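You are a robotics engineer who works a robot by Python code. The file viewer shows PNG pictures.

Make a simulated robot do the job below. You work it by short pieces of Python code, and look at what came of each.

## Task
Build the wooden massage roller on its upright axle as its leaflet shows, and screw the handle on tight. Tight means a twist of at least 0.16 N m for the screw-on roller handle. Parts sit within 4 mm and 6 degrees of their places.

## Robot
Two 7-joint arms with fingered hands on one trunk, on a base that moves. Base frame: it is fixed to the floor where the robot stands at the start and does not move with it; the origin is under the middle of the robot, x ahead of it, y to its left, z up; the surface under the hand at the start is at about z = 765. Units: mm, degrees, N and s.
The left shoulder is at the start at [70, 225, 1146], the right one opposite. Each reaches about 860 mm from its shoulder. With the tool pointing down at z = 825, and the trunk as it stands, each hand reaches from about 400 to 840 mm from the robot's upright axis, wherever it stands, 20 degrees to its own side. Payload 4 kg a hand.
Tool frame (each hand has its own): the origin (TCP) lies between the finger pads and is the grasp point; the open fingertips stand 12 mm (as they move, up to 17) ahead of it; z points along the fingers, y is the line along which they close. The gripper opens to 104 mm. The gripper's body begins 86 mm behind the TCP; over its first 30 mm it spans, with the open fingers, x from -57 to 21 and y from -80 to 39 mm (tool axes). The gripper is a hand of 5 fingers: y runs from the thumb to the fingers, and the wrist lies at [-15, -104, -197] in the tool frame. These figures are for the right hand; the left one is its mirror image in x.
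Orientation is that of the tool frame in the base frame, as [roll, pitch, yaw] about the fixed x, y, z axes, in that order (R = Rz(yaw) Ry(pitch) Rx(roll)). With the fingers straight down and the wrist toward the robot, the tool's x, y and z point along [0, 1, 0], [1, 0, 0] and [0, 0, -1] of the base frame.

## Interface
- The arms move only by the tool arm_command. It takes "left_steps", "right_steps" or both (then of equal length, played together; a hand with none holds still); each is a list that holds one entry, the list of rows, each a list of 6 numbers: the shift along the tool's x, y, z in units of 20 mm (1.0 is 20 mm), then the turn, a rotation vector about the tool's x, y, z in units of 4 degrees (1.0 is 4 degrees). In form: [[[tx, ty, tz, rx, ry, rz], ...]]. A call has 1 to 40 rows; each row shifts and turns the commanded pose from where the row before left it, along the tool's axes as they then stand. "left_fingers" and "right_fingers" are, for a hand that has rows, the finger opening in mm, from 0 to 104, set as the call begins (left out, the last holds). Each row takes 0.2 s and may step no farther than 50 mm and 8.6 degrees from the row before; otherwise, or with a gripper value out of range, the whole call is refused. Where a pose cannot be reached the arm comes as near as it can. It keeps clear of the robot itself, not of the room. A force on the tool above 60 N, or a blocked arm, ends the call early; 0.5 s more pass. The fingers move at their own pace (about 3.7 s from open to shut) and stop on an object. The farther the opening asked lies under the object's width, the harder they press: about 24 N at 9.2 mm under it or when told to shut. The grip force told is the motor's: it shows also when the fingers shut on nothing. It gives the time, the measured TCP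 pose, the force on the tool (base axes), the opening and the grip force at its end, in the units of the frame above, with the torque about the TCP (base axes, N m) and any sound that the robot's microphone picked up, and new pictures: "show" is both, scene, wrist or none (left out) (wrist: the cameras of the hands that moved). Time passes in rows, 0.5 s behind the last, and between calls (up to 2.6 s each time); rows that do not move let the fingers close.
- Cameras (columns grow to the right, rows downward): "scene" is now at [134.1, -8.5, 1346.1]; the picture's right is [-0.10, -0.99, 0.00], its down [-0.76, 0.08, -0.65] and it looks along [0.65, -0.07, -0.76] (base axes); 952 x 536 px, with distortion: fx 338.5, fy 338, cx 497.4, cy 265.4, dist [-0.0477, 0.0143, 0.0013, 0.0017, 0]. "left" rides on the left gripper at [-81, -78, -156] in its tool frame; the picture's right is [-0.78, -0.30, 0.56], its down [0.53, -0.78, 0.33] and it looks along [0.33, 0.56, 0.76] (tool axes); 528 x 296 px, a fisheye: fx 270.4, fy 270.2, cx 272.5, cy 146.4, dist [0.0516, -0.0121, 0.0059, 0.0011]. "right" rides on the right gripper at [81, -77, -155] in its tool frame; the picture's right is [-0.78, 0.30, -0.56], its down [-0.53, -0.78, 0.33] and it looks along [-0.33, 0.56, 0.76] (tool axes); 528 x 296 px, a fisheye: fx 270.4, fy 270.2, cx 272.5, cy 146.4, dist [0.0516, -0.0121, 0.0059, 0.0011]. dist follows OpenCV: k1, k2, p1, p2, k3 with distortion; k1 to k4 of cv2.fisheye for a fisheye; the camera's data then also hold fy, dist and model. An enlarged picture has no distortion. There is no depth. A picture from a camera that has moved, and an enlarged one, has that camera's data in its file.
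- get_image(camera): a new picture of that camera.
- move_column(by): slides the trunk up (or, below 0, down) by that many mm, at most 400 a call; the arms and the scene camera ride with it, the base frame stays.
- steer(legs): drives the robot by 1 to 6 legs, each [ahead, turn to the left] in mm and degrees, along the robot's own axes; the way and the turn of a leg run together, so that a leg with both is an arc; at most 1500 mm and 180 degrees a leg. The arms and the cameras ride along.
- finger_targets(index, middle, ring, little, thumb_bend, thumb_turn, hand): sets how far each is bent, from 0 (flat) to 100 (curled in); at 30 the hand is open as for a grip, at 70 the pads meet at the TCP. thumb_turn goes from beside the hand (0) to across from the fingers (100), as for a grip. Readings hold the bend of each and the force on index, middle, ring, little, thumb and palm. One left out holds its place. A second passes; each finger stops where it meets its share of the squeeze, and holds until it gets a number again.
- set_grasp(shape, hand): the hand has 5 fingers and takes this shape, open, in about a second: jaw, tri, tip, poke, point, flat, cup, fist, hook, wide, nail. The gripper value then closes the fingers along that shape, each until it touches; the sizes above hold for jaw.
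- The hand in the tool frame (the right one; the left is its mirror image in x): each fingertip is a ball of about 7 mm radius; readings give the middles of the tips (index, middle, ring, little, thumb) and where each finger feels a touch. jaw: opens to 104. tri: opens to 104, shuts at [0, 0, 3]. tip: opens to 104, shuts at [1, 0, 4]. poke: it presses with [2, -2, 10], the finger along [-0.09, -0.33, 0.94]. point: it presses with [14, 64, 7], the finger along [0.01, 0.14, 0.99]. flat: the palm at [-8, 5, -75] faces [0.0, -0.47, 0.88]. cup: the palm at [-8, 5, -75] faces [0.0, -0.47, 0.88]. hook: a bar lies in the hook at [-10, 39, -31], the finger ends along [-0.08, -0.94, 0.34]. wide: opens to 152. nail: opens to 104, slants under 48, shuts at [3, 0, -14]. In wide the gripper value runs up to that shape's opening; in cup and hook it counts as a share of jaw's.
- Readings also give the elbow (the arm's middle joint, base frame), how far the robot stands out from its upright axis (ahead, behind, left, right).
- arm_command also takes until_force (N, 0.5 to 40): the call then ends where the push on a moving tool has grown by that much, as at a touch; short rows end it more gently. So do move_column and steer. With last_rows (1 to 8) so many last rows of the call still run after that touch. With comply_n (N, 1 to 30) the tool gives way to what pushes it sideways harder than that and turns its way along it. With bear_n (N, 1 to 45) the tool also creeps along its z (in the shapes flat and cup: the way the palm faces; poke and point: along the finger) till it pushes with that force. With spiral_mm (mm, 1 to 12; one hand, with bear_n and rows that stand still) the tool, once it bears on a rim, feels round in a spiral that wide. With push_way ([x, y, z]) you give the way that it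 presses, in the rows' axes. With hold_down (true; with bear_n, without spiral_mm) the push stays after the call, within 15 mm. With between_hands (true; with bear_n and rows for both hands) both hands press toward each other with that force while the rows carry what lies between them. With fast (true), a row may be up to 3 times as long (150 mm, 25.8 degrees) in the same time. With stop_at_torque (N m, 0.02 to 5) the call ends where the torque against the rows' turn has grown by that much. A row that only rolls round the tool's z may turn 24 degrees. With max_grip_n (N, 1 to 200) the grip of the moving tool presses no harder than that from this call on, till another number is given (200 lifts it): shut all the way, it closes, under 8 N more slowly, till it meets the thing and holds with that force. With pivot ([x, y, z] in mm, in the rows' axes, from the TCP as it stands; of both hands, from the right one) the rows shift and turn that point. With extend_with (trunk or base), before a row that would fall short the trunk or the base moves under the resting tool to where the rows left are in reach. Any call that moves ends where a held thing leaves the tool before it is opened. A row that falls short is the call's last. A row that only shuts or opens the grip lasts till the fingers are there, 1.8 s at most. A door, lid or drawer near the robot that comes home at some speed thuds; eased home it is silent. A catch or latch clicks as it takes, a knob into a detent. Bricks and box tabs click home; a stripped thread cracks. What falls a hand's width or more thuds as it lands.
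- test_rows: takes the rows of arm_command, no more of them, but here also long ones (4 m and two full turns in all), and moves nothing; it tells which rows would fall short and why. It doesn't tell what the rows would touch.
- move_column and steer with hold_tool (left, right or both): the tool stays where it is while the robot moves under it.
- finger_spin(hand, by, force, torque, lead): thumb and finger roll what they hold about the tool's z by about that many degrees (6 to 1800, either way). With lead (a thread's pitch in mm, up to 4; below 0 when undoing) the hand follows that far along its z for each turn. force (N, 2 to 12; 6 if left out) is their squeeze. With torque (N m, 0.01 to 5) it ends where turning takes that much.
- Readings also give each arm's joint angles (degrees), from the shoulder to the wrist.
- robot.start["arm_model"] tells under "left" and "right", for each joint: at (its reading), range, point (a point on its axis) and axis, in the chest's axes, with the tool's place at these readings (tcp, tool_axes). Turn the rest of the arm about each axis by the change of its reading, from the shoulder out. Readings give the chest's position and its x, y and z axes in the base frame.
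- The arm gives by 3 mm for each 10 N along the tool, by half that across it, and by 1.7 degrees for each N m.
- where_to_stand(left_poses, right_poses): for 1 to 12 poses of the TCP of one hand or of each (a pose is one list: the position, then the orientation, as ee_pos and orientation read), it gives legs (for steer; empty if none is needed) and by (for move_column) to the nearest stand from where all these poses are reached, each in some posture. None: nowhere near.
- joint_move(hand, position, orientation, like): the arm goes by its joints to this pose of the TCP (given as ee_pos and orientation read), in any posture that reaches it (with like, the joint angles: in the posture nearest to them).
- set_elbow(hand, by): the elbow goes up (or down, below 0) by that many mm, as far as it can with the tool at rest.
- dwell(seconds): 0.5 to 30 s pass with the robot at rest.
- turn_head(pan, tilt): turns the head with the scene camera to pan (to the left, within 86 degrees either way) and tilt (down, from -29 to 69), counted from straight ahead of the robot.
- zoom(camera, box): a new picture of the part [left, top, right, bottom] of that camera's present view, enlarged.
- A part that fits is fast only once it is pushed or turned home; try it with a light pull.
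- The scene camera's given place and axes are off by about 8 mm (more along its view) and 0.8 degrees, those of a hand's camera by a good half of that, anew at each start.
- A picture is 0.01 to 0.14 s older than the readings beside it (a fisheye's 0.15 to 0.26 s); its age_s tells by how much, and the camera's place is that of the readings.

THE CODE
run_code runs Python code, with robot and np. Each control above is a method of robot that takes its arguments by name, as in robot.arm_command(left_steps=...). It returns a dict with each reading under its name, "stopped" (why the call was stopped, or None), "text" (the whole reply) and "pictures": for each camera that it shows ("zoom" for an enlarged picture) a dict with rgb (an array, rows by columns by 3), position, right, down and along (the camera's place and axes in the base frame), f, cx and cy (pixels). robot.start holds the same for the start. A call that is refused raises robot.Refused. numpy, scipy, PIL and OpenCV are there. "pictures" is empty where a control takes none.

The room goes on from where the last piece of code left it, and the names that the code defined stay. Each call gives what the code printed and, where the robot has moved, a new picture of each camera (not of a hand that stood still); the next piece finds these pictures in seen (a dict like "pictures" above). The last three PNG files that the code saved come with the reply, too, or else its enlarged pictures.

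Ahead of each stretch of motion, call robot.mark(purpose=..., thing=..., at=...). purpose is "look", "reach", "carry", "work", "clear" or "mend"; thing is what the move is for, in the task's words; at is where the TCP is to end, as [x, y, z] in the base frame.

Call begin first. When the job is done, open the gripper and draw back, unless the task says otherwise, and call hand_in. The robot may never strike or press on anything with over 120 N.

Request:
begin()

```text
The code runs in /workdir/runs/start0.
time_s: 0.0
left_ee_pos: [493.1, 98.6, 1092.0]
left_orientation: [-180.0, 0.0, 89.9]
left_wrist_force: [0.2, -0.2, 0.2]
left_ft_torque: [0.04, -0.01, -0.01]
left_width: 103.7
left_grasp_force: 0.0
left_shape: jaw
left_bend: [30.0, 30.0, 30.0, 30.0, 30.0, 97.0]
left_finger forces: [0.0, 0.0, 0.0, 0.1, 0.0, 0.1]
left_fingertips: [[-5.8, 58.3, 2.8], [11.1, 59.4, 3.9], [28.0, 60.2, 0.0], [43.1, 56.9, -18.8], [0.2, -59.1, 2.2]]
left_joint angles: [82.2, 29.2, -52.5, 117.6, 58.6, -115.2, 68.2]
left_elbow: [365.4, 370.8, 1118.6]
right_ee_pos: [557.7, -255.6, 1120.5]
right_orientation: [-180.0, -0.1, 89.9]
right_wrist_force: [-0.1, -0.3, 0.7]
right_ft_torque: [0.02, 0.0, 0.03]
right_width: 103.7
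right_grasp_force: 0.0
right_shape: jaw
right_bend: [30.0, 30.0, 30.0, 30.0, 30.0, 97.0]
right_finger forces: [0.0, 0.0, 0.0, 0.0, 0.0, 0.1]
right_fingertips: [[5.7, 57.8, 3.6], [-11.7, 58.6, 3.9], [-28.5, 59.0, 0.2], [-42.8, 56.9, -18.3], [0.3, -58.4, 2.2]]
right_joint angles: [102.2, 55.6, -74.3, 105.0, 75.4, -88.7, 47.7]
right_elbow: [265.9, -484.7, 1195.5]
trunk travel left (down, up): [-641.0, 299.0]
robot x, y, heading: [2.0, 1.5, 0.2]
stands out: [633.0, 270.0, 448.0, 560.0]
chest position: [-0.3, -1.7, 1147.0]
chest axes: [[1.0, 0.0, -0.0002], [0.0, 1.0, 0.0001], [0.0002, -0.0001, 1.0]]
head pan, tilt: [-5.8, 49.5]
at 0 s; pictures: scene, right, left
```

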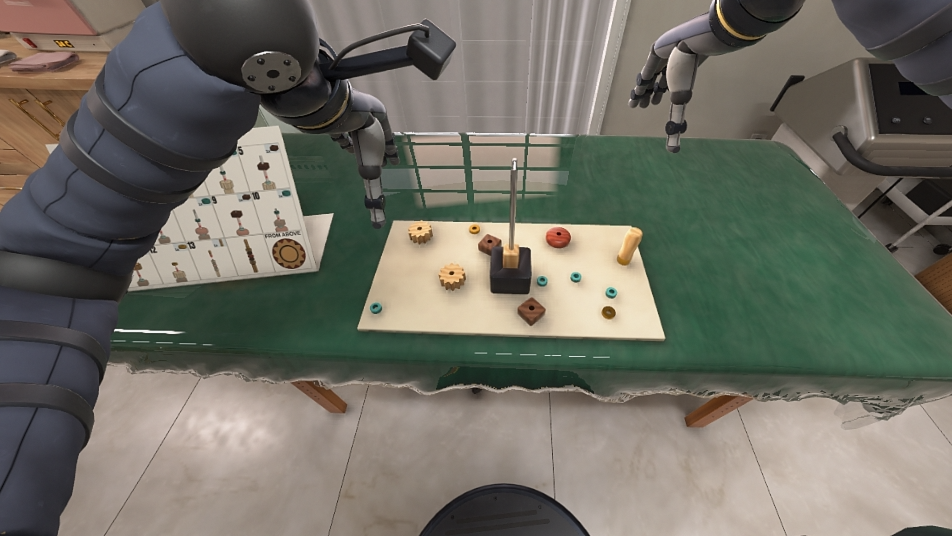

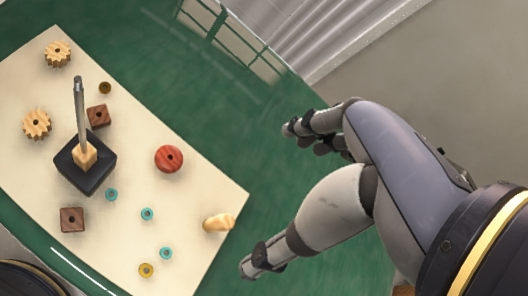

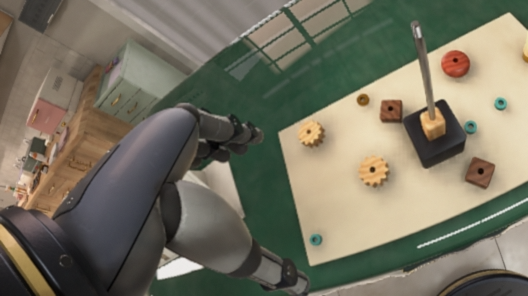

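```python
from PIL import Image
import json
def sv(p,name):
    Image.fromarray(p['rgb']).save(name)
r=robot.zoom(camera='scene',box=[120,115,340,300]); p=r['pictures']['zoom']; print(p['rgb'].shape, {k:v for k,v in p.items() if k!='rgb'}); sv(p,'leaf.png')
r=robot.zoom(camera='scene',box=[350,145,520,345]); p=r['pictures']['zoom']; sv(p,'z1.png')
r=robot.zoom(camera='scene',box=[490,145,680,345]); p=r['pictures']['zoom']; sv(p,'z2.png')
print(robot.start.keys())
print(json.dumps(robot.start['arm_model']))
print({k:v for k,v in robot.start['pictures']['scene'].items() if k!='rgb'})
print({k:v for k,v in robot.start['pictures']['left'].items() if k!='rgb'})
```

```text
(537, 952, 3) {'position': array([ 134.1,   -8.5, 1346.1]), 'right': array([-0.1007, -0.9949,  0.    ]), 'down': array([-0.7569,  0.0767, -0.6491]), 'along': array([ 0.6458, -0.0654, -0.7607]), 'f': 936.7, 'cx': 1244.4, 'cy': 438.3, 'age_s': 0.022}
dict_keys(['stopped', 'text', 'time_s', 'left_ee_pos', 'left_orientation', 'left_wrist_force', 'left_ft_torque', 'left_width', 'left_grasp_force', 'left_shape', 'left_bend', 'left_finger forces', 'left_fingertips', 'left_joint angles', 'left_elbow', 'right_ee_pos', 'right_orientation', 'right_wrist_force', 'right_ft_torque', 'right_width', 'right_grasp_force', 'right_shape', 'right_bend', 'right_finger forces', 'right_fingertips', 'right_joint angles', 'right_elbow', 'trunk travel left (down, up)', 'robot x, y, heading', 'stands out', 'chest position', 'chest axes', 'head pan, tilt', 'pictures', 'arm_model'])
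{"left": {"at": [82.17, 29.25, -52.54, 117.64, 58.59, -115.17, 68.18], "range": [[-66.0, 170.0], [-23.0, 147.0], [-147.0, 147.0], [2.0, 144.0], [-164.0, 164.0], [-115.0, 115.0], [-172.0, 172.0]], "point": [[69.8, 155.1, 0.1], [69.8, 225.1, 0.1], [155.4, 273.4, -11.7], [364.4, 372.4, -28.1], [385.3, 291.3, 28.6], [388.0, 114.2, 142.9], [421.1, 114.2, 99.0]], "axis": [[0.0, -1.0, 0.0001], [0.1361, 0.0001, 0.9907], [-0.8644, -0.4885, 0.1188], [0.1863, -0.5307, -0.8268], [-0.0127, 0.8402, -0.5421], [-0.7414, -0.3718, -0.5587], [-0.6019, 0.0001, 0.7986]], "slides": [false, false, false, false, false, false, false], "tcp": [492.4, 99.2, -54.3], "tool_axes": [[0.0, 1.0, -0.0001], [1.0, 0.0, 0.0001], [0.0001, -0.0001, -1.0]]}, "right": {"at": [102.19, 55.55, -74.3, 104.99, 75.4, -88.68, 47.7], "range": [[-66.0, 170.0], [-23.0, 147.0], [-147.0, 147.0], [2.0, 144.0], [-164.0, 164.0], [-115.0, 115.0], [-172.0, 172.0]], "point": [[69.8, -154.9, 0.1], [69.8, -224.9, 0.1], [124.5, -306.6, 11.9], [266.6, -486.2, 48.2], [335.7, -425.9, 91.1], [451.9, -270.1, 172.6], [485.0, -270.1, 128.7]], "axis": [[0.0, -1.0, 0.0001], [0.2114, -0.0001, -0.9774], [0.5529, -0.8246, 0.1196], [-0.4216, -0.153, 0.8938], [0.5513, 0.7394, 0.3866], [0.5905, -0.6731, 0.4452], [0.6019, -0.0001, -0.7985]], "slides": [false, false, false, false, false, false, false], "tcp": [556.4, -255.1, -24.6], "tool_axes": [[0.0002, 1.0, 0.0], [1.0, -0.0002, 0.0002], [0.0002, 0.0, -1.0]]}}
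{'position': array([ 134.1,   -8.5, 1346.1]), 'right': array([-0.1007, -0.9949,  0.    ]), 'down': array([-0.7569,  0.0767, -0.6491]), 'along': array([ 0.6458, -0.0654, -0.7607]), 'f': 338.5, 'cx': 497.4, 'cy': 265.4, 'fy': 338.0, 'dist': array([-0.0477,  0.0143,  0.0013,  0.0017,  0.    ]), 'model': 'radial', 'age_s': 0.022}
{'position': array([ 416.3,   16.8, 1247.8]), 'right': array([-0.2963, -0.7759, -0.5569]), 'down': array([-0.7761,  0.5355, -0.333 ]), 'along': array([ 0.5566,  0.3336, -0.7609]), 'f': 270.4, 'cx': 272.5, 'cy': 146.4, 'fy': 270.2, 'dist': array([ 0.0516, -0.0121,  0.0059,  0.0011]), 'model': 'fisheye', 'age_s': 0.204}
at 0 s; pictures: leaf.png, z1.png, z2.png
```

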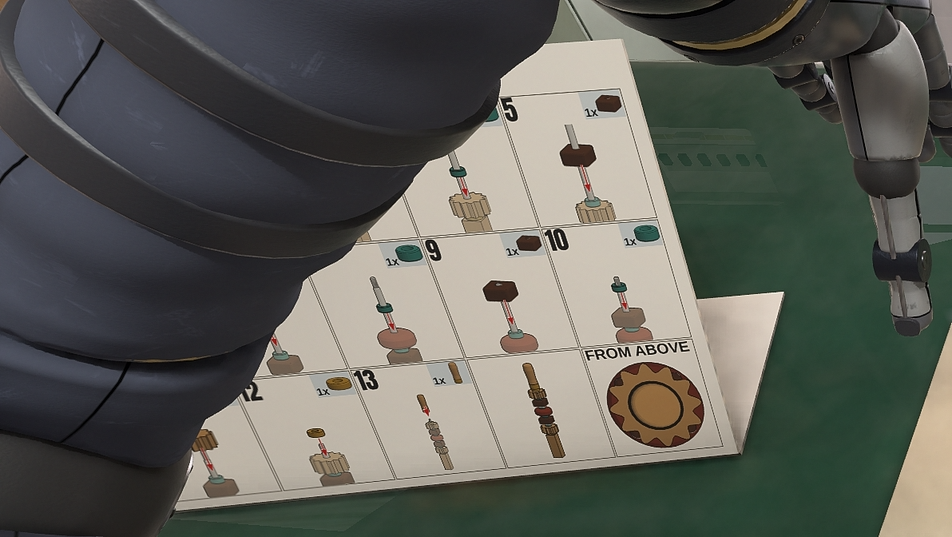

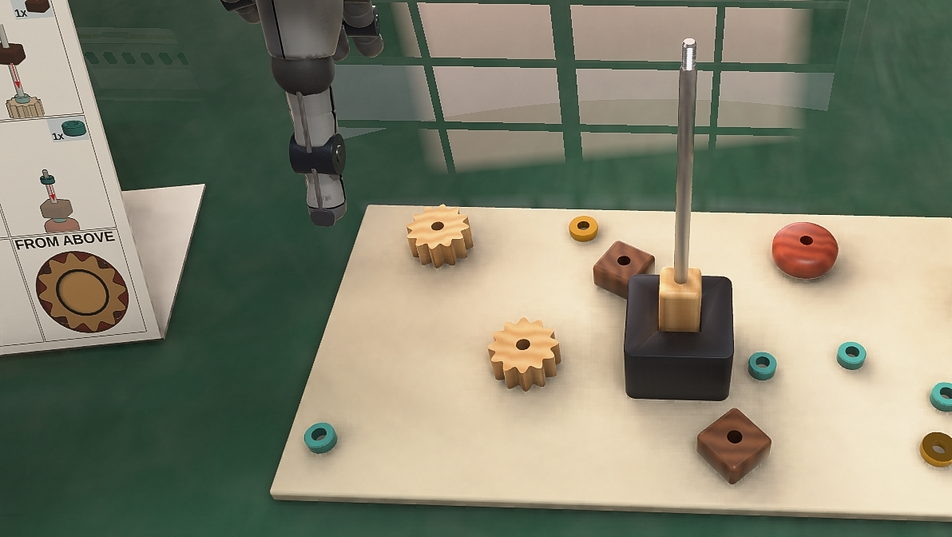

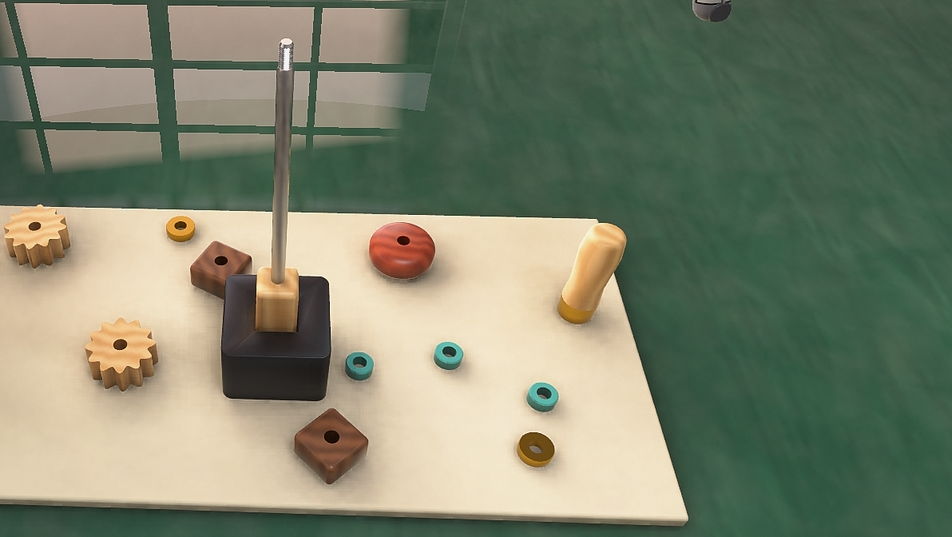

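```python
import cv2
from scipy.spatial.transform import Rotation as Rot
def ray(p,u,v):
    m=p.get('model')
    fx=p['f']; fy=p.get('fy',fx)
    K=np.array([[fx,0,p['cx']],[0,fy,p['cy']],[0,0,1.]])
    pt=np.array([[[u,v]]],float)
    if m=='fisheye': x,y=cv2.fisheye.undistortPoints(pt,K,np.array(p['dist'],float))[0,0]
    elif m=='radial': x,y=cv2.undistortPoints(pt,K,np.array(p['dist'],float))[0,0]
    else: x,y=(u-p['cx'])/fx,(v-p['cy'])/fy
    d=x*np.array(p['right'])+y*np.array(p['down'])+np.array(p['along'])
    return np.array(p['position'],float), d/np.linalg.norm(d)
def onz(p,u,v,z):
    o,d=ray(p,u,v); return o+d*(z-o[2])/d[2]
def proj(p,P):
    P=np.atleast_2d(np.array(P,float))-np.array(p['position'])
    c=np.stack([P@p['right'],P@p['down'],P@p['along']],1)
    m=p.get('model'); fx=p['f']; fy=p.get('fy',fx)
    K=np.array([[fx,0,p['cx']],[0,fy,p['cy']],[0,0,1.]])
    if m=='fisheye': return cv2.fisheye.projectPoints(c[None],np.zeros(3),np.zeros(3),K,np.array(p['dist'],float))[0][0]
    if m=='radial': return cv2.projectPoints(c,np.zeros(3),np.zeros(3),K,np.array(p['dist'],float))[0][:,0]
    return np.stack([c[:,0]/c[:,2]*fx+p['cx'],c[:,1]/c[:,2]*fy+p['cy']],1)
def tri(rays):
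    A=np.zeros((3,3));b=np.zeros(3)
    for o,d in rays:
        M=np.eye(3)-np.outer(d,d);A+=M;b+=M@o
    P=np.linalg.solve(A,b)
    return P,[np.linalg.norm(np.cross(P-o,d)) for o,d in rays]
def zm(cam,box,name=None):
    p=robot.zoom(camera=cam,box=[float(b) for b in box])['pictures']['zoom']
    if name: sv(p,name)
    return p
np.set_printoptions(precision=2,suppress=True)
a=zm('scene',[225,222,320,280],'a.png'); print(a['f'],a['rgb'].shape)
b=zm('scene',[190,135,300,200],'b.png')
c=zm('scene',[160,185,305,250],'c.png')
```

```text
3031.5 (537, 952, 3)
at 0 s; pictures: a.png, b.png, c.png
```

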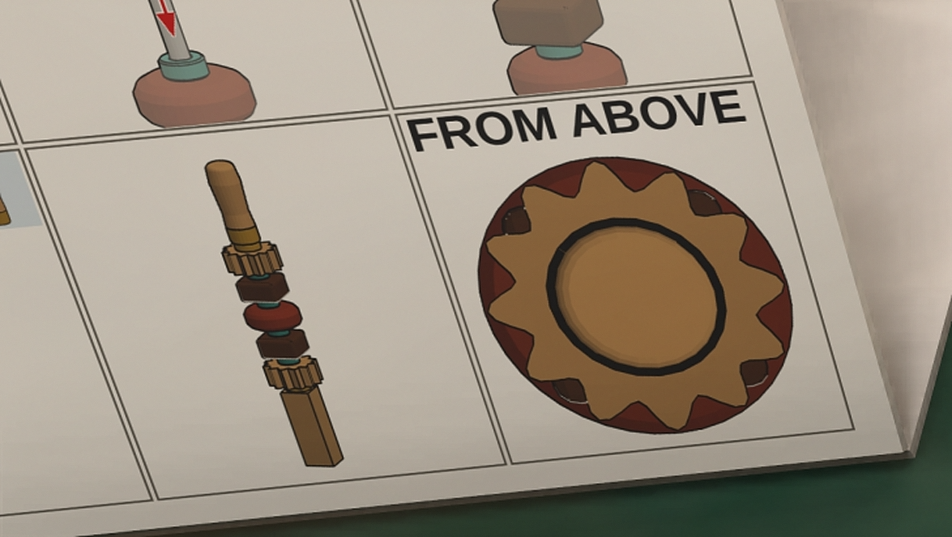

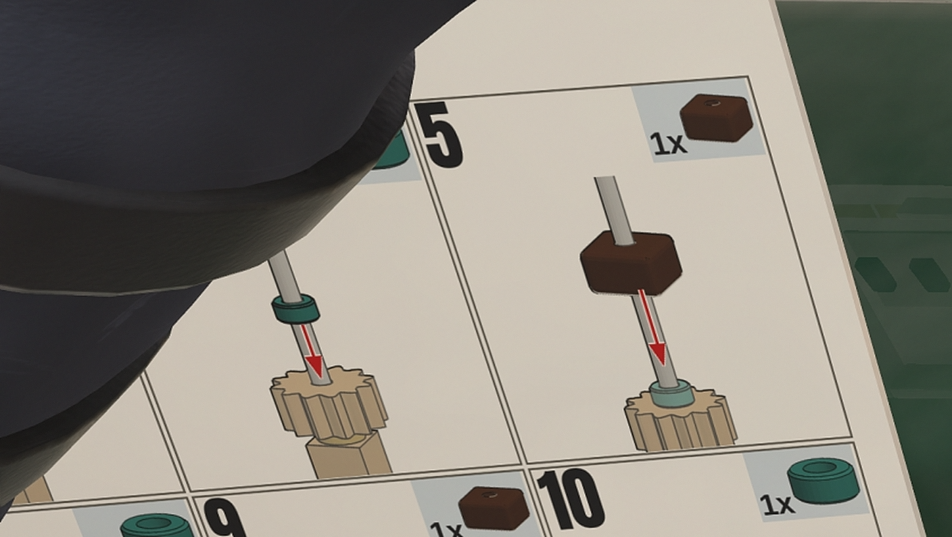

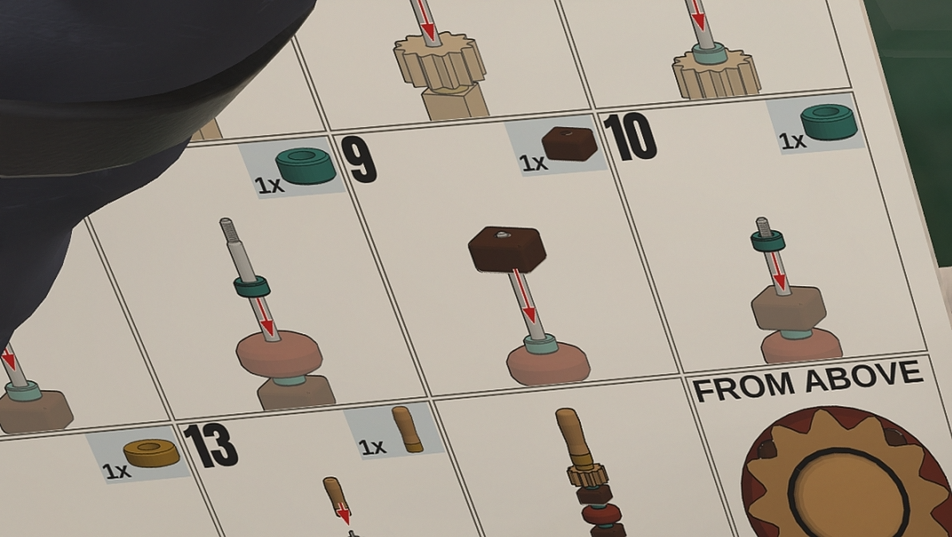

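```python
S0=robot.start['pictures']['scene'];L0=robot.start['pictures']['left'];R0=robot.start['pictures']['right']
sA=zm('scene',[395,210,555,300],'a.png')
sB=zm('scene',[500,215,660,330],'b.png')
sC=zm('scene',[440,150,590,235],'c.png')
for p in (sA,sB,sC): print(p['f'],p['cx'],p['cy'])
```

```text
2002.6 610.2 330.6
1562.6 91.0 235.7
2106.1 365.9 726.0
at 0 s; pictures: a.png, b.png, c.png
```

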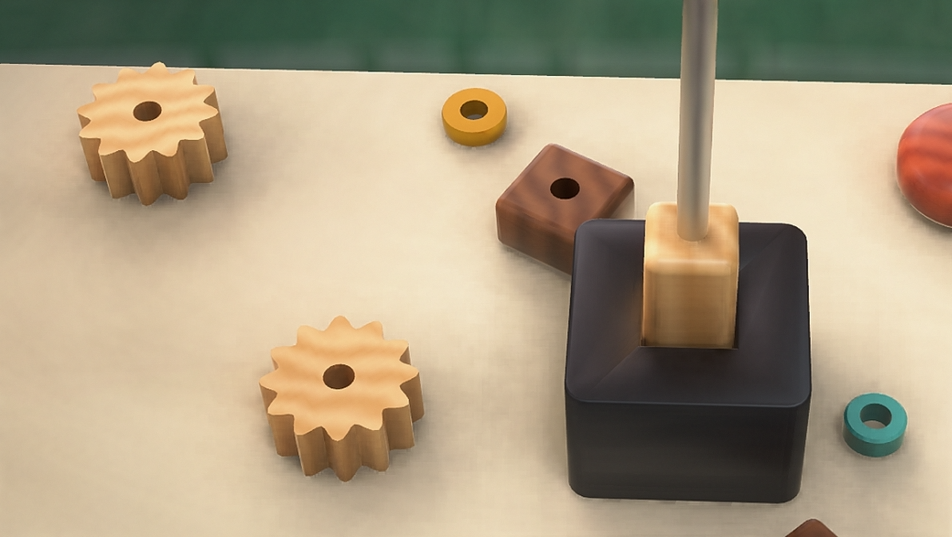

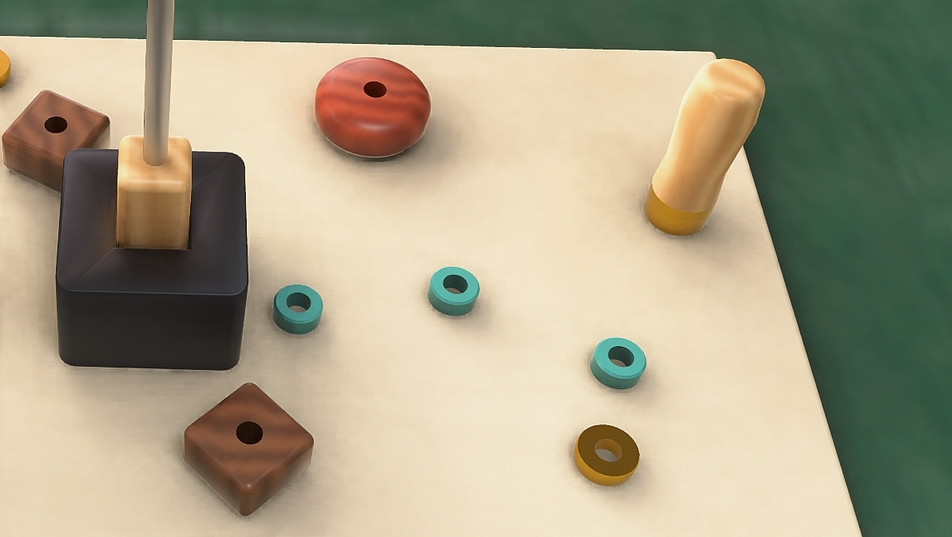

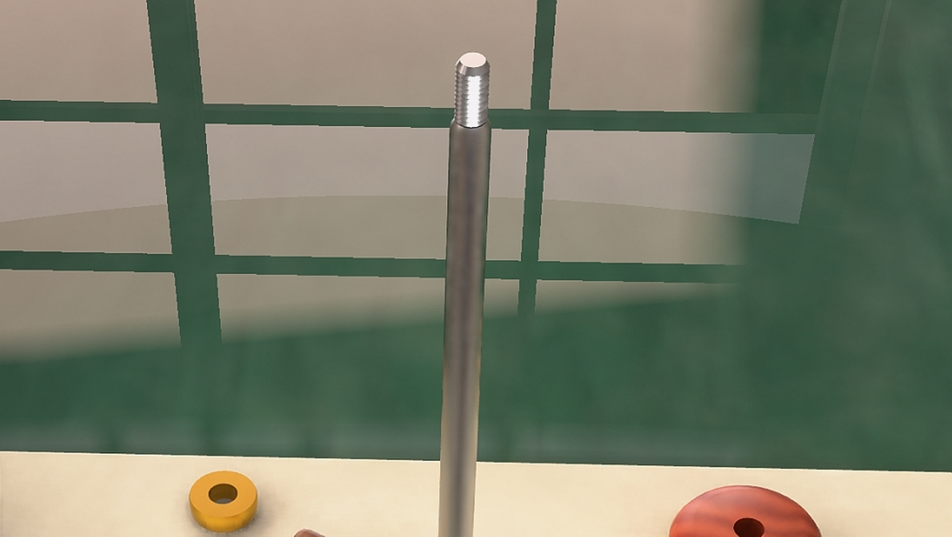

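```python
rA=zm('right',[10,30,200,150],'a.png')
rB=zm('right',[40,135,260,290],'b.png')
lA=zm('left',[280,10,528,200],'c.png')
for p in (rA,rB,lA): print({k:v for k,v in p.items() if k!='rgb'},p['rgb'].shape)
```

```text
{'position': array([ 481.1, -175.1, 1275.7]), 'right': array([ 0.3 , -0.78,  0.56]), 'down': array([-0.78, -0.54, -0.33]), 'along': array([ 0.56, -0.33, -0.76]), 'f': 442.4, 'cx': 648.9, 'cy': 403.8, 'age_s': 0.196} (528, 528, 3)
{'position': array([ 481.1, -175.1, 1275.7]), 'right': array([ 0.3 , -0.78,  0.56]), 'down': array([-0.78, -0.54, -0.33]), 'along': array([ 0.56, -0.33, -0.76]), 'f': 443.0, 'cx': 548.3, 'cy': 106.2, 'age_s': 0.196} (528, 528, 3)
{'position': array([ 416.3,   16.8, 1247.8]), 'right': array([-0.3 , -0.78, -0.56]), 'down': array([-0.78,  0.54, -0.33]), 'along': array([ 0.56,  0.33, -0.76]), 'f': 373.6, 'cx': -10.6, 'cy': 356.4, 'age_s': 0.204} (528, 528, 3)
at 0 s; pictures: a.png, b.png, c.png
```

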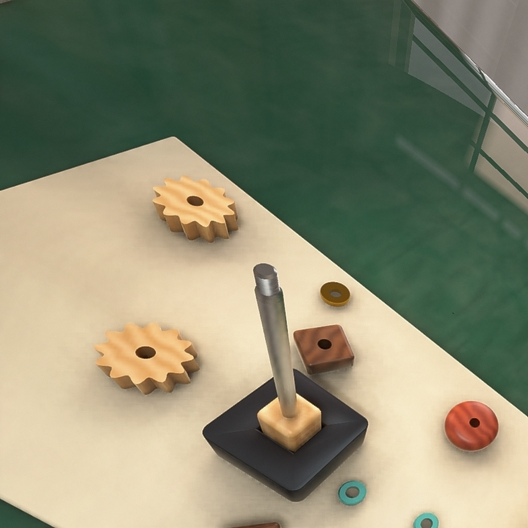

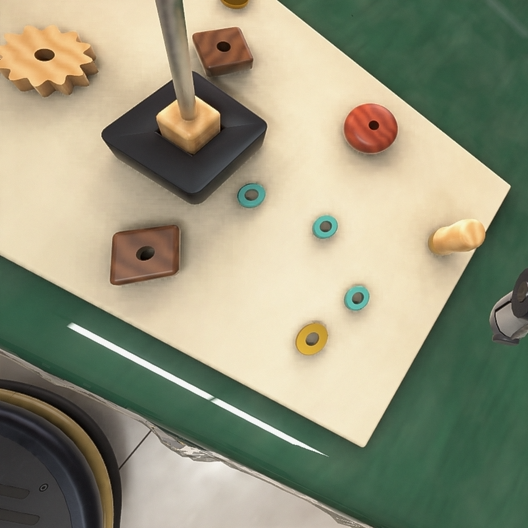

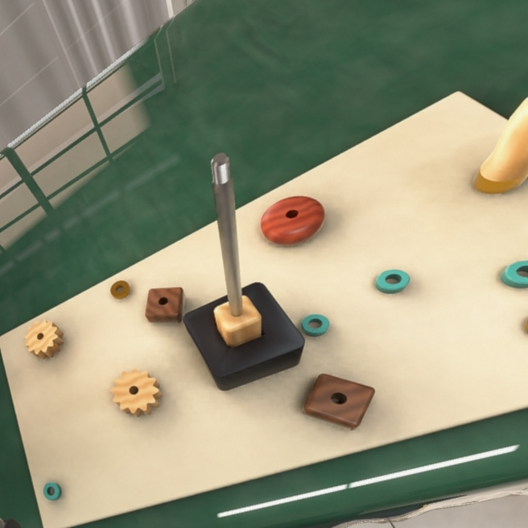

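```python
sD=zm('scene',[345,280,435,335],'a.png')
obs={
'gear_far':[(sA,147.5,111),(rA,195,201),(lA,42,337)],
'gear_near':[(sA,338.5,376),(rA,145.5,352.5),(lA,133.5,390.5)],
'brass_far':[(sA,474,110),(rA,335,292.5),(lA,120,289)],
'sq_far':[(sA,565,188),(rA,324.3,344),(lA,163,301)],
'sq_near':[(sB,249.5,432.5),(rB,145,253.5),(lA,339,398.5)],
'red':[(sB,375,89.5),(rB,373.5,125),(lA,291.5,214)],
'teal1':[(sB,298.5,301.5),(rB,251.5,194.5),(lA,315.5,323)],
'teal2':[(sB,455,284),(rB,325.5,226),(lA,393,279)],
'teal3':[(sB,620.5,356),(rB,357.5,297)],
'brass_near':[(sB,608,450),(rB,312,338.5)],
'tip':[(sC,473,60),(rA,264,270.5),(lA,220,158)],
'axbase':[(sA,693,232),(rA,289.5,412),(lA,236,311)],
'matcorner':[(sB,716,52),(rB,511,186),(lA,459,91)],
'htop':[(sB,733,75),(rB,473,233)],
}
P0={}
for k,o in obs.items():
    P,e=tri([ray(*x) for x in o]); P0[k]=P
    print(k,P,np.array(e), tri([ray(*x) for x in o[1:]])[0] if len(o)>2 else '')
```

```text
gear_far [727.8  118.51 795.11] [5.8  4.36 8.5 ] [744.36 132.96 762.55]
gear_near [589.66  47.11 790.8 ] [5.82 3.33 8.74] [597.19  57.42 759.9 ]
brass_far [730.41  -8.96 781.09] [6.67 3.4  8.88] [745.72  -2.28 750.11]
sq_far [669.97 -40.55 794.92] [6.5  2.43 8.42] [680.51 -35.73 768.04]
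sq_near [ 487.84 -105.63  789.3 ] [6.67 2.72 8.22] [ 488.64 -103.64  766.45]
red [ 675.26 -198.71  797.75] [8.16 0.45 8.39] [ 684.22 -200.12  775.14]
teal1 [ 562.6  -141.57  778.58] [7.02 1.97 8.08] [ 566.6  -140.94  755.87]
teal2 [ 565.04 -214.31  778.91] [7.98 2.33 8.07] [ 568.81 -215.72  758.06]
teal3 [ 518.97 -278.18  784.8 ] [5.13 5.13] 
brass_near [ 474.99 -259.99  779.39] [4.85 4.85] 
tip [ 582.92  -77.42 1057.09] [5.69 1.44 5.92] [ 585.81  -75.47 1048.45]
axbase [582.03 -76.41 860.88] [6.   1.27 7.07] [586.41 -73.5  843.44]
matcorner [ 704.92 -387.85  776.32] [11.46  3.54  8.7 ] [ 712.89 -392.78  756.97]
htop [ 598.16 -329.63  875.34] [5.72 5.72]
at 0 s; pictures: a.png
```

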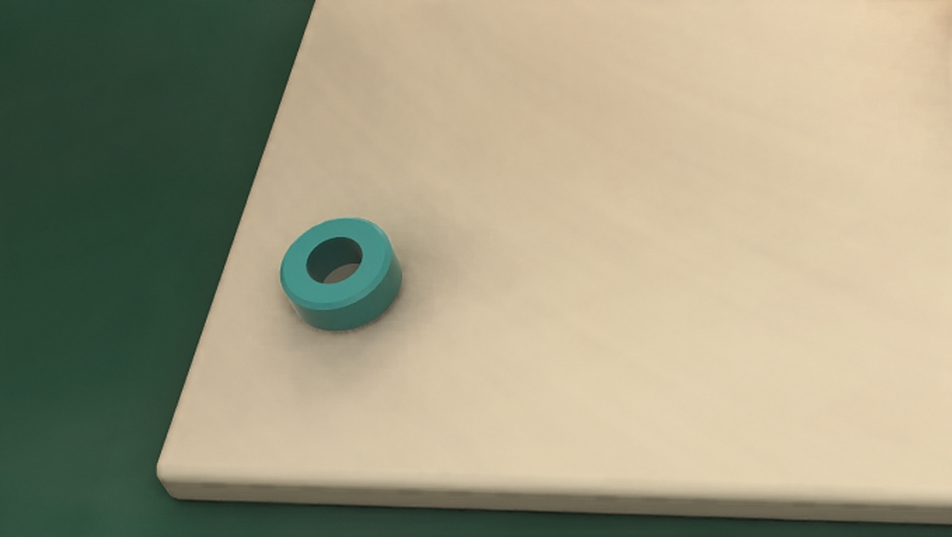

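```python
from scipy.optimize import least_squares
from scipy import ndimage as ndi
CAL={'scene':np.zeros(6),'left':np.zeros(6),'right':np.zeros(6)}
def camR(p):
    M=np.stack([p['right'],p['down'],p['along']],1).astype(float)
    U,_,Vt=np.linalg.svd(M); return U@Vt
def cor(p,cam,c=None):
    c=CAL[cam] if c is None else c
    R=camR(p); q={k:v for k,v in p.items()}
    q['position']=np.array(p['position'])+R@c[:3]
    R2=R@Rot.from_rotvec(np.radians(c[3:])).as_matrix()
    q['right'],q['down'],q['along']=R2[:,0],R2[:,1],R2[:,2]
    return q
def lite(p): return {k:v for k,v in p.items() if k!='rgb'}
OBS=[]  # (name,cam,pic,u,v,sigma_deg)
nm={id(sA):'scene',id(sB):'scene',id(sC):'scene',id(sD):'scene',id(rA):'right',id(rB):'right',id(lA):'left'}
obs['teal0']=[(sD,334,260),(lA,51.5,490)]
P0['teal0']=tri([ray(*x) for x in obs['teal0']])[0]
for k,o in obs.items():
    for p,u,v in o: OBS.append((k,nm[id(p)],lite(p),u,v,0.15 if k not in('htop','axbase','matcorner') else 0.3))
LM=dict(P0)
PRI=[] # (name,axis,value,sigma)
SAME=[('gear_far','gear_near'),('sq_far','sq_near'),('teal0','teal1'),('teal1','teal2'),('teal2','teal3'),('brass_far','brass_near')]
def BA(verbose=True):
    names=sorted({o[0] for o in OBS}); ix={n:i for i,n in enumerate(names)}
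    cams=['scene','left','right']
    O=np.array([o[2]['position'] for o in OBS],float); RR=np.array([camR(o[2]) for o in OBS])
    D=np.array([camR(o[2]).T@ray(o[2],o[3],o[4])[1] for o in OBS])
    ci=np.array([cams.index(o[1]) for o in OBS]); li=np.array([ix[o[0]] for o in OBS]); sg=np.radians([o[5] for o in OBS])
    def res(x,raw=False):
        C=x[:18].reshape(3,6); P=x[18:].reshape(-1,3)
        Rc=Rot.from_rotvec(np.radians(C[:,3:])).as_matrix()
        pc=np.einsum('nji,nj->ni',RR,P[li]-O)-C[ci,:3]
        pc=np.einsum('nji,nj->ni',Rc[ci],pc); dist=np.linalg.norm(pc,axis=1)
        e=pc/dist[:,None]-D
        if raw: return np.linalg.norm(e,axis=1)*dist
        r=[(e/sg[:,None]).ravel()]
        r.append((C/np.array([[5,5,8,.5,.5,.5],[3,3,4.5,.3,.3,.3],[3,3,4.5,.3,.3,.3]])).ravel())
        r.append([(P[ix[a],2]-P[ix[b],2])/0.2 for a,b in SAME if a in ix and b in ix])
        r.append((P[ix['tip'],:2]-P[ix['axbase'],:2])/0.5)
        r.append([(P[ix[n],a]-v)/s for n,a,v,s in PRI])
        return np.concatenate(r)
    x0=np.concatenate([CAL[c] for c in cams]+[LM[n] for n in names])
    s=least_squares(res,x0,loss='soft_l1',f_scale=2)
    cov=np.linalg.inv(s.jac.T@s.jac); sd=np.sqrt(np.diag(cov))
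    for i,c in enumerate(cams):
        CAL[c]=s.x[6*i:6*i+6]
        if verbose: print(c,CAL[c],'+-',sd[6*i:6*i+6])
    e=res(s.x,True)
    for n in names:
        LM[n]=s.x[18+3*ix[n]:21+3*ix[n]]
        if verbose: print(n,LM[n],'+-',sd[18+3*ix[n]:21+3*ix[n]],'err',np.round(e[li==ix[n]],1))
PRI=[('matcorner',2,767,4)]
BA()
```

```text
scene [-2.5   1.42  5.32 -0.63 -0.5   0.1 ] +- [3.44 3.88 4.95 0.32 0.29 0.25]
left [ 0.57 -1.38  2.22  0.1   0.14 -0.15] +- [2.41 2.43 3.25 0.24 0.23 0.24]
right [ 0.57  0.62 -6.18  0.03 -0.02  0.02] +- [2.68 2.27 3.71 0.22 0.25 0.23]
axbase [582.56 -73.64 853.67] +- [3.83 2.47 7.38] err [1.  0.8 0.9]
brass_far [736.96  -3.97 766.12] +- [6.24 3.19 8.26] err [1.  0.6 0.2]
brass_near [ 473.15 -256.95  766.12] +- [3.55 4.06 8.25] err [0.4 0.2]
gear_far [733.36 126.05 781.75] +- [6.44 4.28 8.37] err [1.3 0.4 0.8]
gear_near [590.45  52.32 781.75] +- [4.47 3.33 8.37] err [0.7 0.5 0.7]
htop [ 604.15 -332.25  854.48] +- [ 6.05  6.28 11.15] err [0.4 0.2]
matcorner [ 708.39 -388.66  766.35] +- [4.79 4.85 3.91] err [1.7 0.5 0.8]
red [ 679.86 -197.91  784.66] +- [5.54 3.6  8.43] err [0.1 0.4 0.5]
sq_far [674.02 -36.42 782.25] +- [5.27 2.95 7.75] err [0.4 0.6 0.4]
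sq_near [ 486.8  -102.67  782.25] +- [3.39 2.83 7.75] err [0.3 0.4 0.5]
teal0 [531.22 208.8  768.22] +- [3.93 5.05 7.77] err [0.9 0.4]
teal1 [ 563.51 -139.32  768.23] +- [3.98 3.04 7.77] err [0.3 0.1 0.2]
teal2 [ 566.23 -213.24  768.23] +- [4.03 3.6  7.76] err [0.2 0.2 0.3]
teal3 [ 519.11 -276.33  768.23] +- [3.79 4.21 7.77] err [0.5 0.3]
tip [ 582.55  -73.71 1053.3 ] +- [3.81 2.42 4.24] err [0.6 0.1 0.3]
at 0 s; pictures: none, as the robot has not moved
```

```python
a=zm('scene',[615,20,745,160],'a.png')
b=zm('scene',[300,10,470,235],'b.png')
c1=zm('left',[200,100,280,180]);c2=zm('right',[225,215,305,295])
Image.fromarray(np.hstack([c1['rgb'],c2['rgb']])).save('c.png')
```

```text
at 0 s; pictures: a.png, b.png, c.png
```

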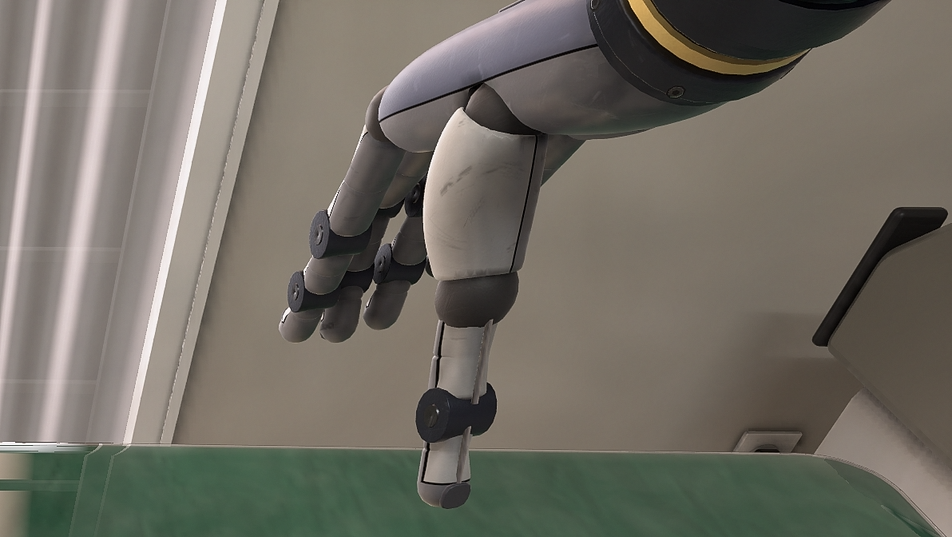

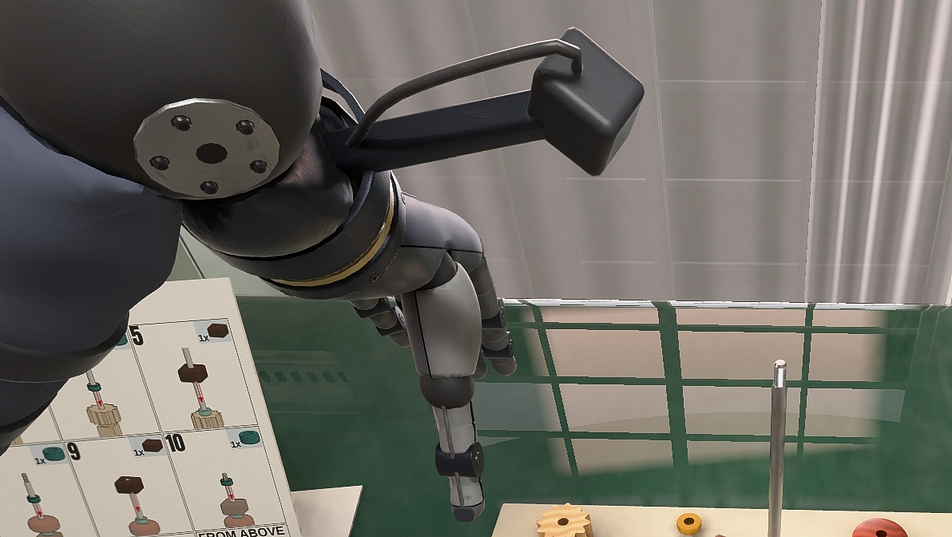

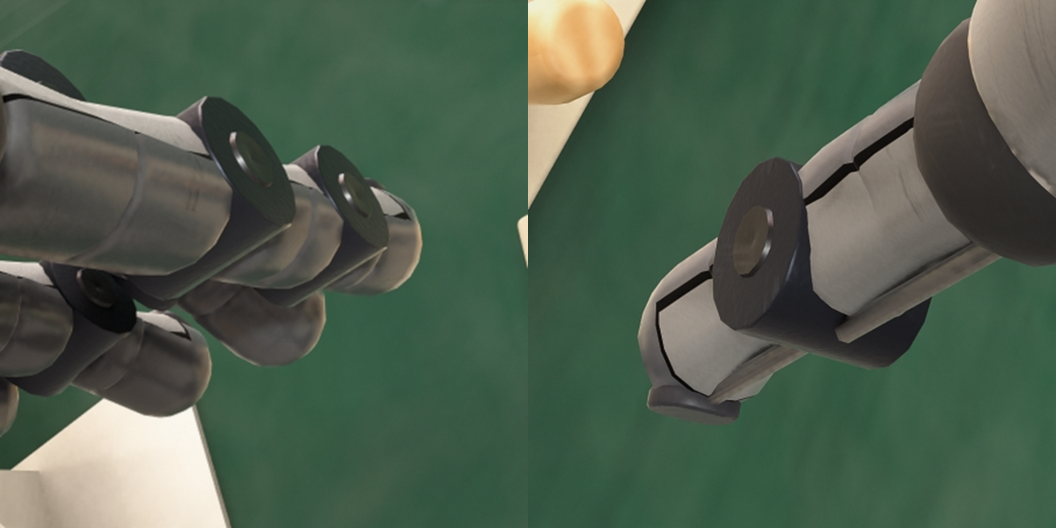

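```python
SIZE={'scene':(952,536),'left':(528,296),'right':(528,296)}
CUR={'scene':S0,'left':L0,'right':R0}
def fresh(cam):
    CUR[cam]=robot.get_image(camera=cam)['pictures'][cam]; return CUR[cam]
def zat(cam,P,half_mm=40,minhalf=None):
    q=cor(CUR[cam],cam); u,v=proj(q,P)[0]; W,H=SIZE[cam]
    d=np.linalg.norm(np.array(P)-q['position'])
    h=max(half_mm/d*q['f'], minhalf or (40 if cam=='scene' else 30))
    if not(2<u<W-2 and 2<v<H-2) or (np.array(P)-q['position'])@q['along']<0: return None
    h=min(h,H/2-1)
    u=np.clip(u,h,W-h); v=np.clip(v,h,H-h)
    return zm(cam,[u-h,v-h,u+h,v+h])
def circ(C,r,n=(0,0,1),N=72):
    n=np.array(n,float);n/=np.linalg.norm(n); a=np.cross([0,1,0],n);a/=np.linalg.norm(a);b=np.cross(n,a)
    t=np.linspace(0,2*np.pi,N,endpoint=False)
    return np.array(C)+r*(np.cos(t)[:,None]*a+np.sin(t)[:,None]*b)
def fitc(p,cam,C,r,search_mm=3,scales=np.arange(.88,1.13,.02),n=(0,0,1)):
    q=cor(p,cam); uv=proj(q,circ(C,r,n)); c=proj(q,C)[0]
    img=ndi.gaussian_filter(p['rgb'].astype(float),(0.9,0.9,0))
    gy,gx=np.gradient(img,axis=(0,1))
    T=np.roll(uv,-1,0)-np.roll(uv,1,0); Nn=np.stack([T[:,1],-T[:,0]],1); Nn/=np.linalg.norm(Nn,axis=1)[:,None]
    pxmm=np.linalg.norm(uv-c,axis=1).max()/r
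    gx=gx.astype(np.float32);gy=gy.astype(np.float32)
    def sc(off,s):
        pts=(c+(uv-c)*s)[None]+off[:,None,:]
        mx=pts[...,0].astype(np.float32);my=pts[...,1].astype(np.float32)
        g=cv2.remap(gx,mx,my,cv2.INTER_LINEAR)*Nn[None,:,0,None]+cv2.remap(gy,mx,my,cv2.INTER_LINEAR)*Nn[None,:,1,None]
        return np.sqrt(np.linalg.norm(g,axis=2)).mean(1)
    S=int(search_mm*pxmm)+1; g=np.arange(-S,S+1,max(1,S/40)); off=np.stack(np.meshgrid(g,g),-1).reshape(-1,2)
    best=(-1,)
    for s in scales:
        v=sc(off,s);i=v.argmax()
        if v[i]>best[0]: best=(v[i],off[i],s)
    g=np.arange(-1.4,1.5,.1); off=np.stack(np.meshgrid(g,g),-1).reshape(-1,2)+best[1]
    for s in best[2]+np.arange(-.02,.021,.005)*(len(scales)>1):
        v=sc(off,s);i=v.argmax()
        if v[i]>best[0]: best=(v[i],off[i],s)
    return dict(uv=c+best[1],r=r*best[2],score=best[0],pts=c+best[1]+(uv-c)*best[2],pxmm=pxmm,off=best[1]/pxmm)
def crop(p,c,half,out=236,marks=(),label=''):
    s=out/(2*half); M=np.array([[s,0,out/2-s*c[0]],[0,s,out/2-s*c[1]]])
    im=cv2.warpAffine(np.ascontiguousarray(p['rgb']),M,(out,out),flags=cv2.INTER_CUBIC)
    cols=[(0,255,0),(255,0,255),(0,0,255),(255,0,0),(255,255,0),(0,255,255)]
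    for j,m in enumerate(marks):
        for u,v in np.atleast_2d(m):
            x,y=M@[u,v,1]
            if abs(x)<1e4 and abs(y)<1e4: cv2.circle(im,(int(x*16),int(y*16)),10,cols[j%6],-1,cv2.LINE_AA,4)
    cv2.putText(im,label,(3,14),cv2.FONT_HERSHEY_SIMPLEX,.45,(0,0,255),1,cv2.LINE_AA)
    return im
def montage(ims,name,n=4):
    if not ims: return
    n=min(n,len(ims)); ims=list(ims)
    while len(ims)%n: ims.append(np.zeros_like(ims[0]))
    Image.fromarray(np.vstack([np.hstack(ims[i:i+n]) for i in range(0,len(ims),n)])).save(name)
PARTS=['brass_far','gear_near','teal1','sq_far','teal2','red','teal0','sq_near','teal3','gear_far','brass_near']
ONMAT=list(PARTS)
def survey(cam,name,names=None,search=3,scales=np.arange(.88,1.13,.02)):
    ims=[];new=[]
    for k in (names or ONMAT):
        p=zat(cam,LM[k],30)
        if p is None: continue
        f=fitc(p,cam,LM[k],5.75,search,scales)
        print(cam,k,'r %.2f score %.2f'%(f['r'],f['score']),'off',f['off'],'px/mm %.1f'%f['pxmm'])
        ims.append(crop(p,f['uv'],16*f['pxmm'],marks=[f['pts'][::4],f['uv']],label=k))
        new.append((k,cam,lite(p),f['uv'][0],f['uv'][1],0.03))
    montage(ims,name); return new
nS=survey('scene','a.png');nL=survey('left','b.png');nR=survey('right','c.png')
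```

```text
scene brass_far r 5.75 score 7.67 off [-0.36 -1.2 ] px/mm 2.7
scene gear_near r 5.69 score 8.79 off [ 0.66 -0.19] px/mm 3.2
scene teal1 r 5.69 score 5.86 off [-0.25 -0.06] px/mm 3.2
scene sq_far r 5.69 score 7.39 off [-0.1  -0.38] px/mm 2.9
scene teal2 r 5.72 score 7.19 off [ 0.   -0.25] px/mm 3.2
scene red r 5.69 score 7.45 off [-0.17 -0.17] px/mm 2.9
scene teal0 r 5.75 score 6.19 off [0.11 0.88] px/mm 3.5
scene sq_near r 5.69 score 6.43 off [ 0.06 -0.23] px/mm 3.5
scene teal3 r 5.69 score 6.95 off [0.62 0.26] px/mm 3.4
scene gear_far r 5.69 score 8.58 off [-0.7  -1.26] px/mm 2.9
scene brass_near r 5.78 score 4.79 off [0.25 0.17] px/mm 3.6
left brass_far r 5.81 score 3.10 off [-1.29 -0.88] px/mm 4.0
left gear_near r 5.72 score 8.06 off [-0.47 -0.09] px/mm 4.5
left teal1 r 5.72 score 5.43 off [-0.21  0.28] px/mm 4.7
left sq_far r 5.72 score 6.46 off [-0.42 -0.18] px/mm 4.5
left teal2 r 5.69 score 6.54 off [ 0.3  -0.14] px/mm 4.4
left red r 5.66 score 6.84 off [-0.22 -0.39] px/mm 4.1
left teal0 r 5.72 score 5.54 off [-1.4   0.79] px/mm 4.3
left sq_near r 5.69 score 5.60 off [-0.24  0.18] px/mm 5.1
left gear_far r 5.69 score 8.00 off [-2.27 -0.82] px/mm 3.5
right brass_far r 5.78 score 3.96 off [0.23 0.18] px/mm 3.9
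right gear_near r 5.69 score 8.66 off [0.44 0.11] px/mm 4.4
right teal1 r 5.72 score 5.41 off [-0.15 -0.02] px/mm 4.6
right sq_far r 5.66 score 6.56 off [-0.14  0.37] px/mm 4.4
right teal2 r 5.69 score 6.41 off [0.07 0.04] px/mm 4.5
right red r 5.69 score 7.26 off [0.1  0.38] px/mm 4.2
right sq_near r 5.66 score 5.78 off [ 0.36 -0.49] px/mm 4.7
right teal3 r 5.69 score 6.64 off [0.02 0.49] px/mm 4.7
right gear_far r 5.64 score 8.69 off [ 0.08 -0.36] px/mm 3.6
right brass_near r 5.72 score 6.14 off [0.19 0.12] px/mm 4.8
at 0 s; pictures: a.png, b.png, c.png
```

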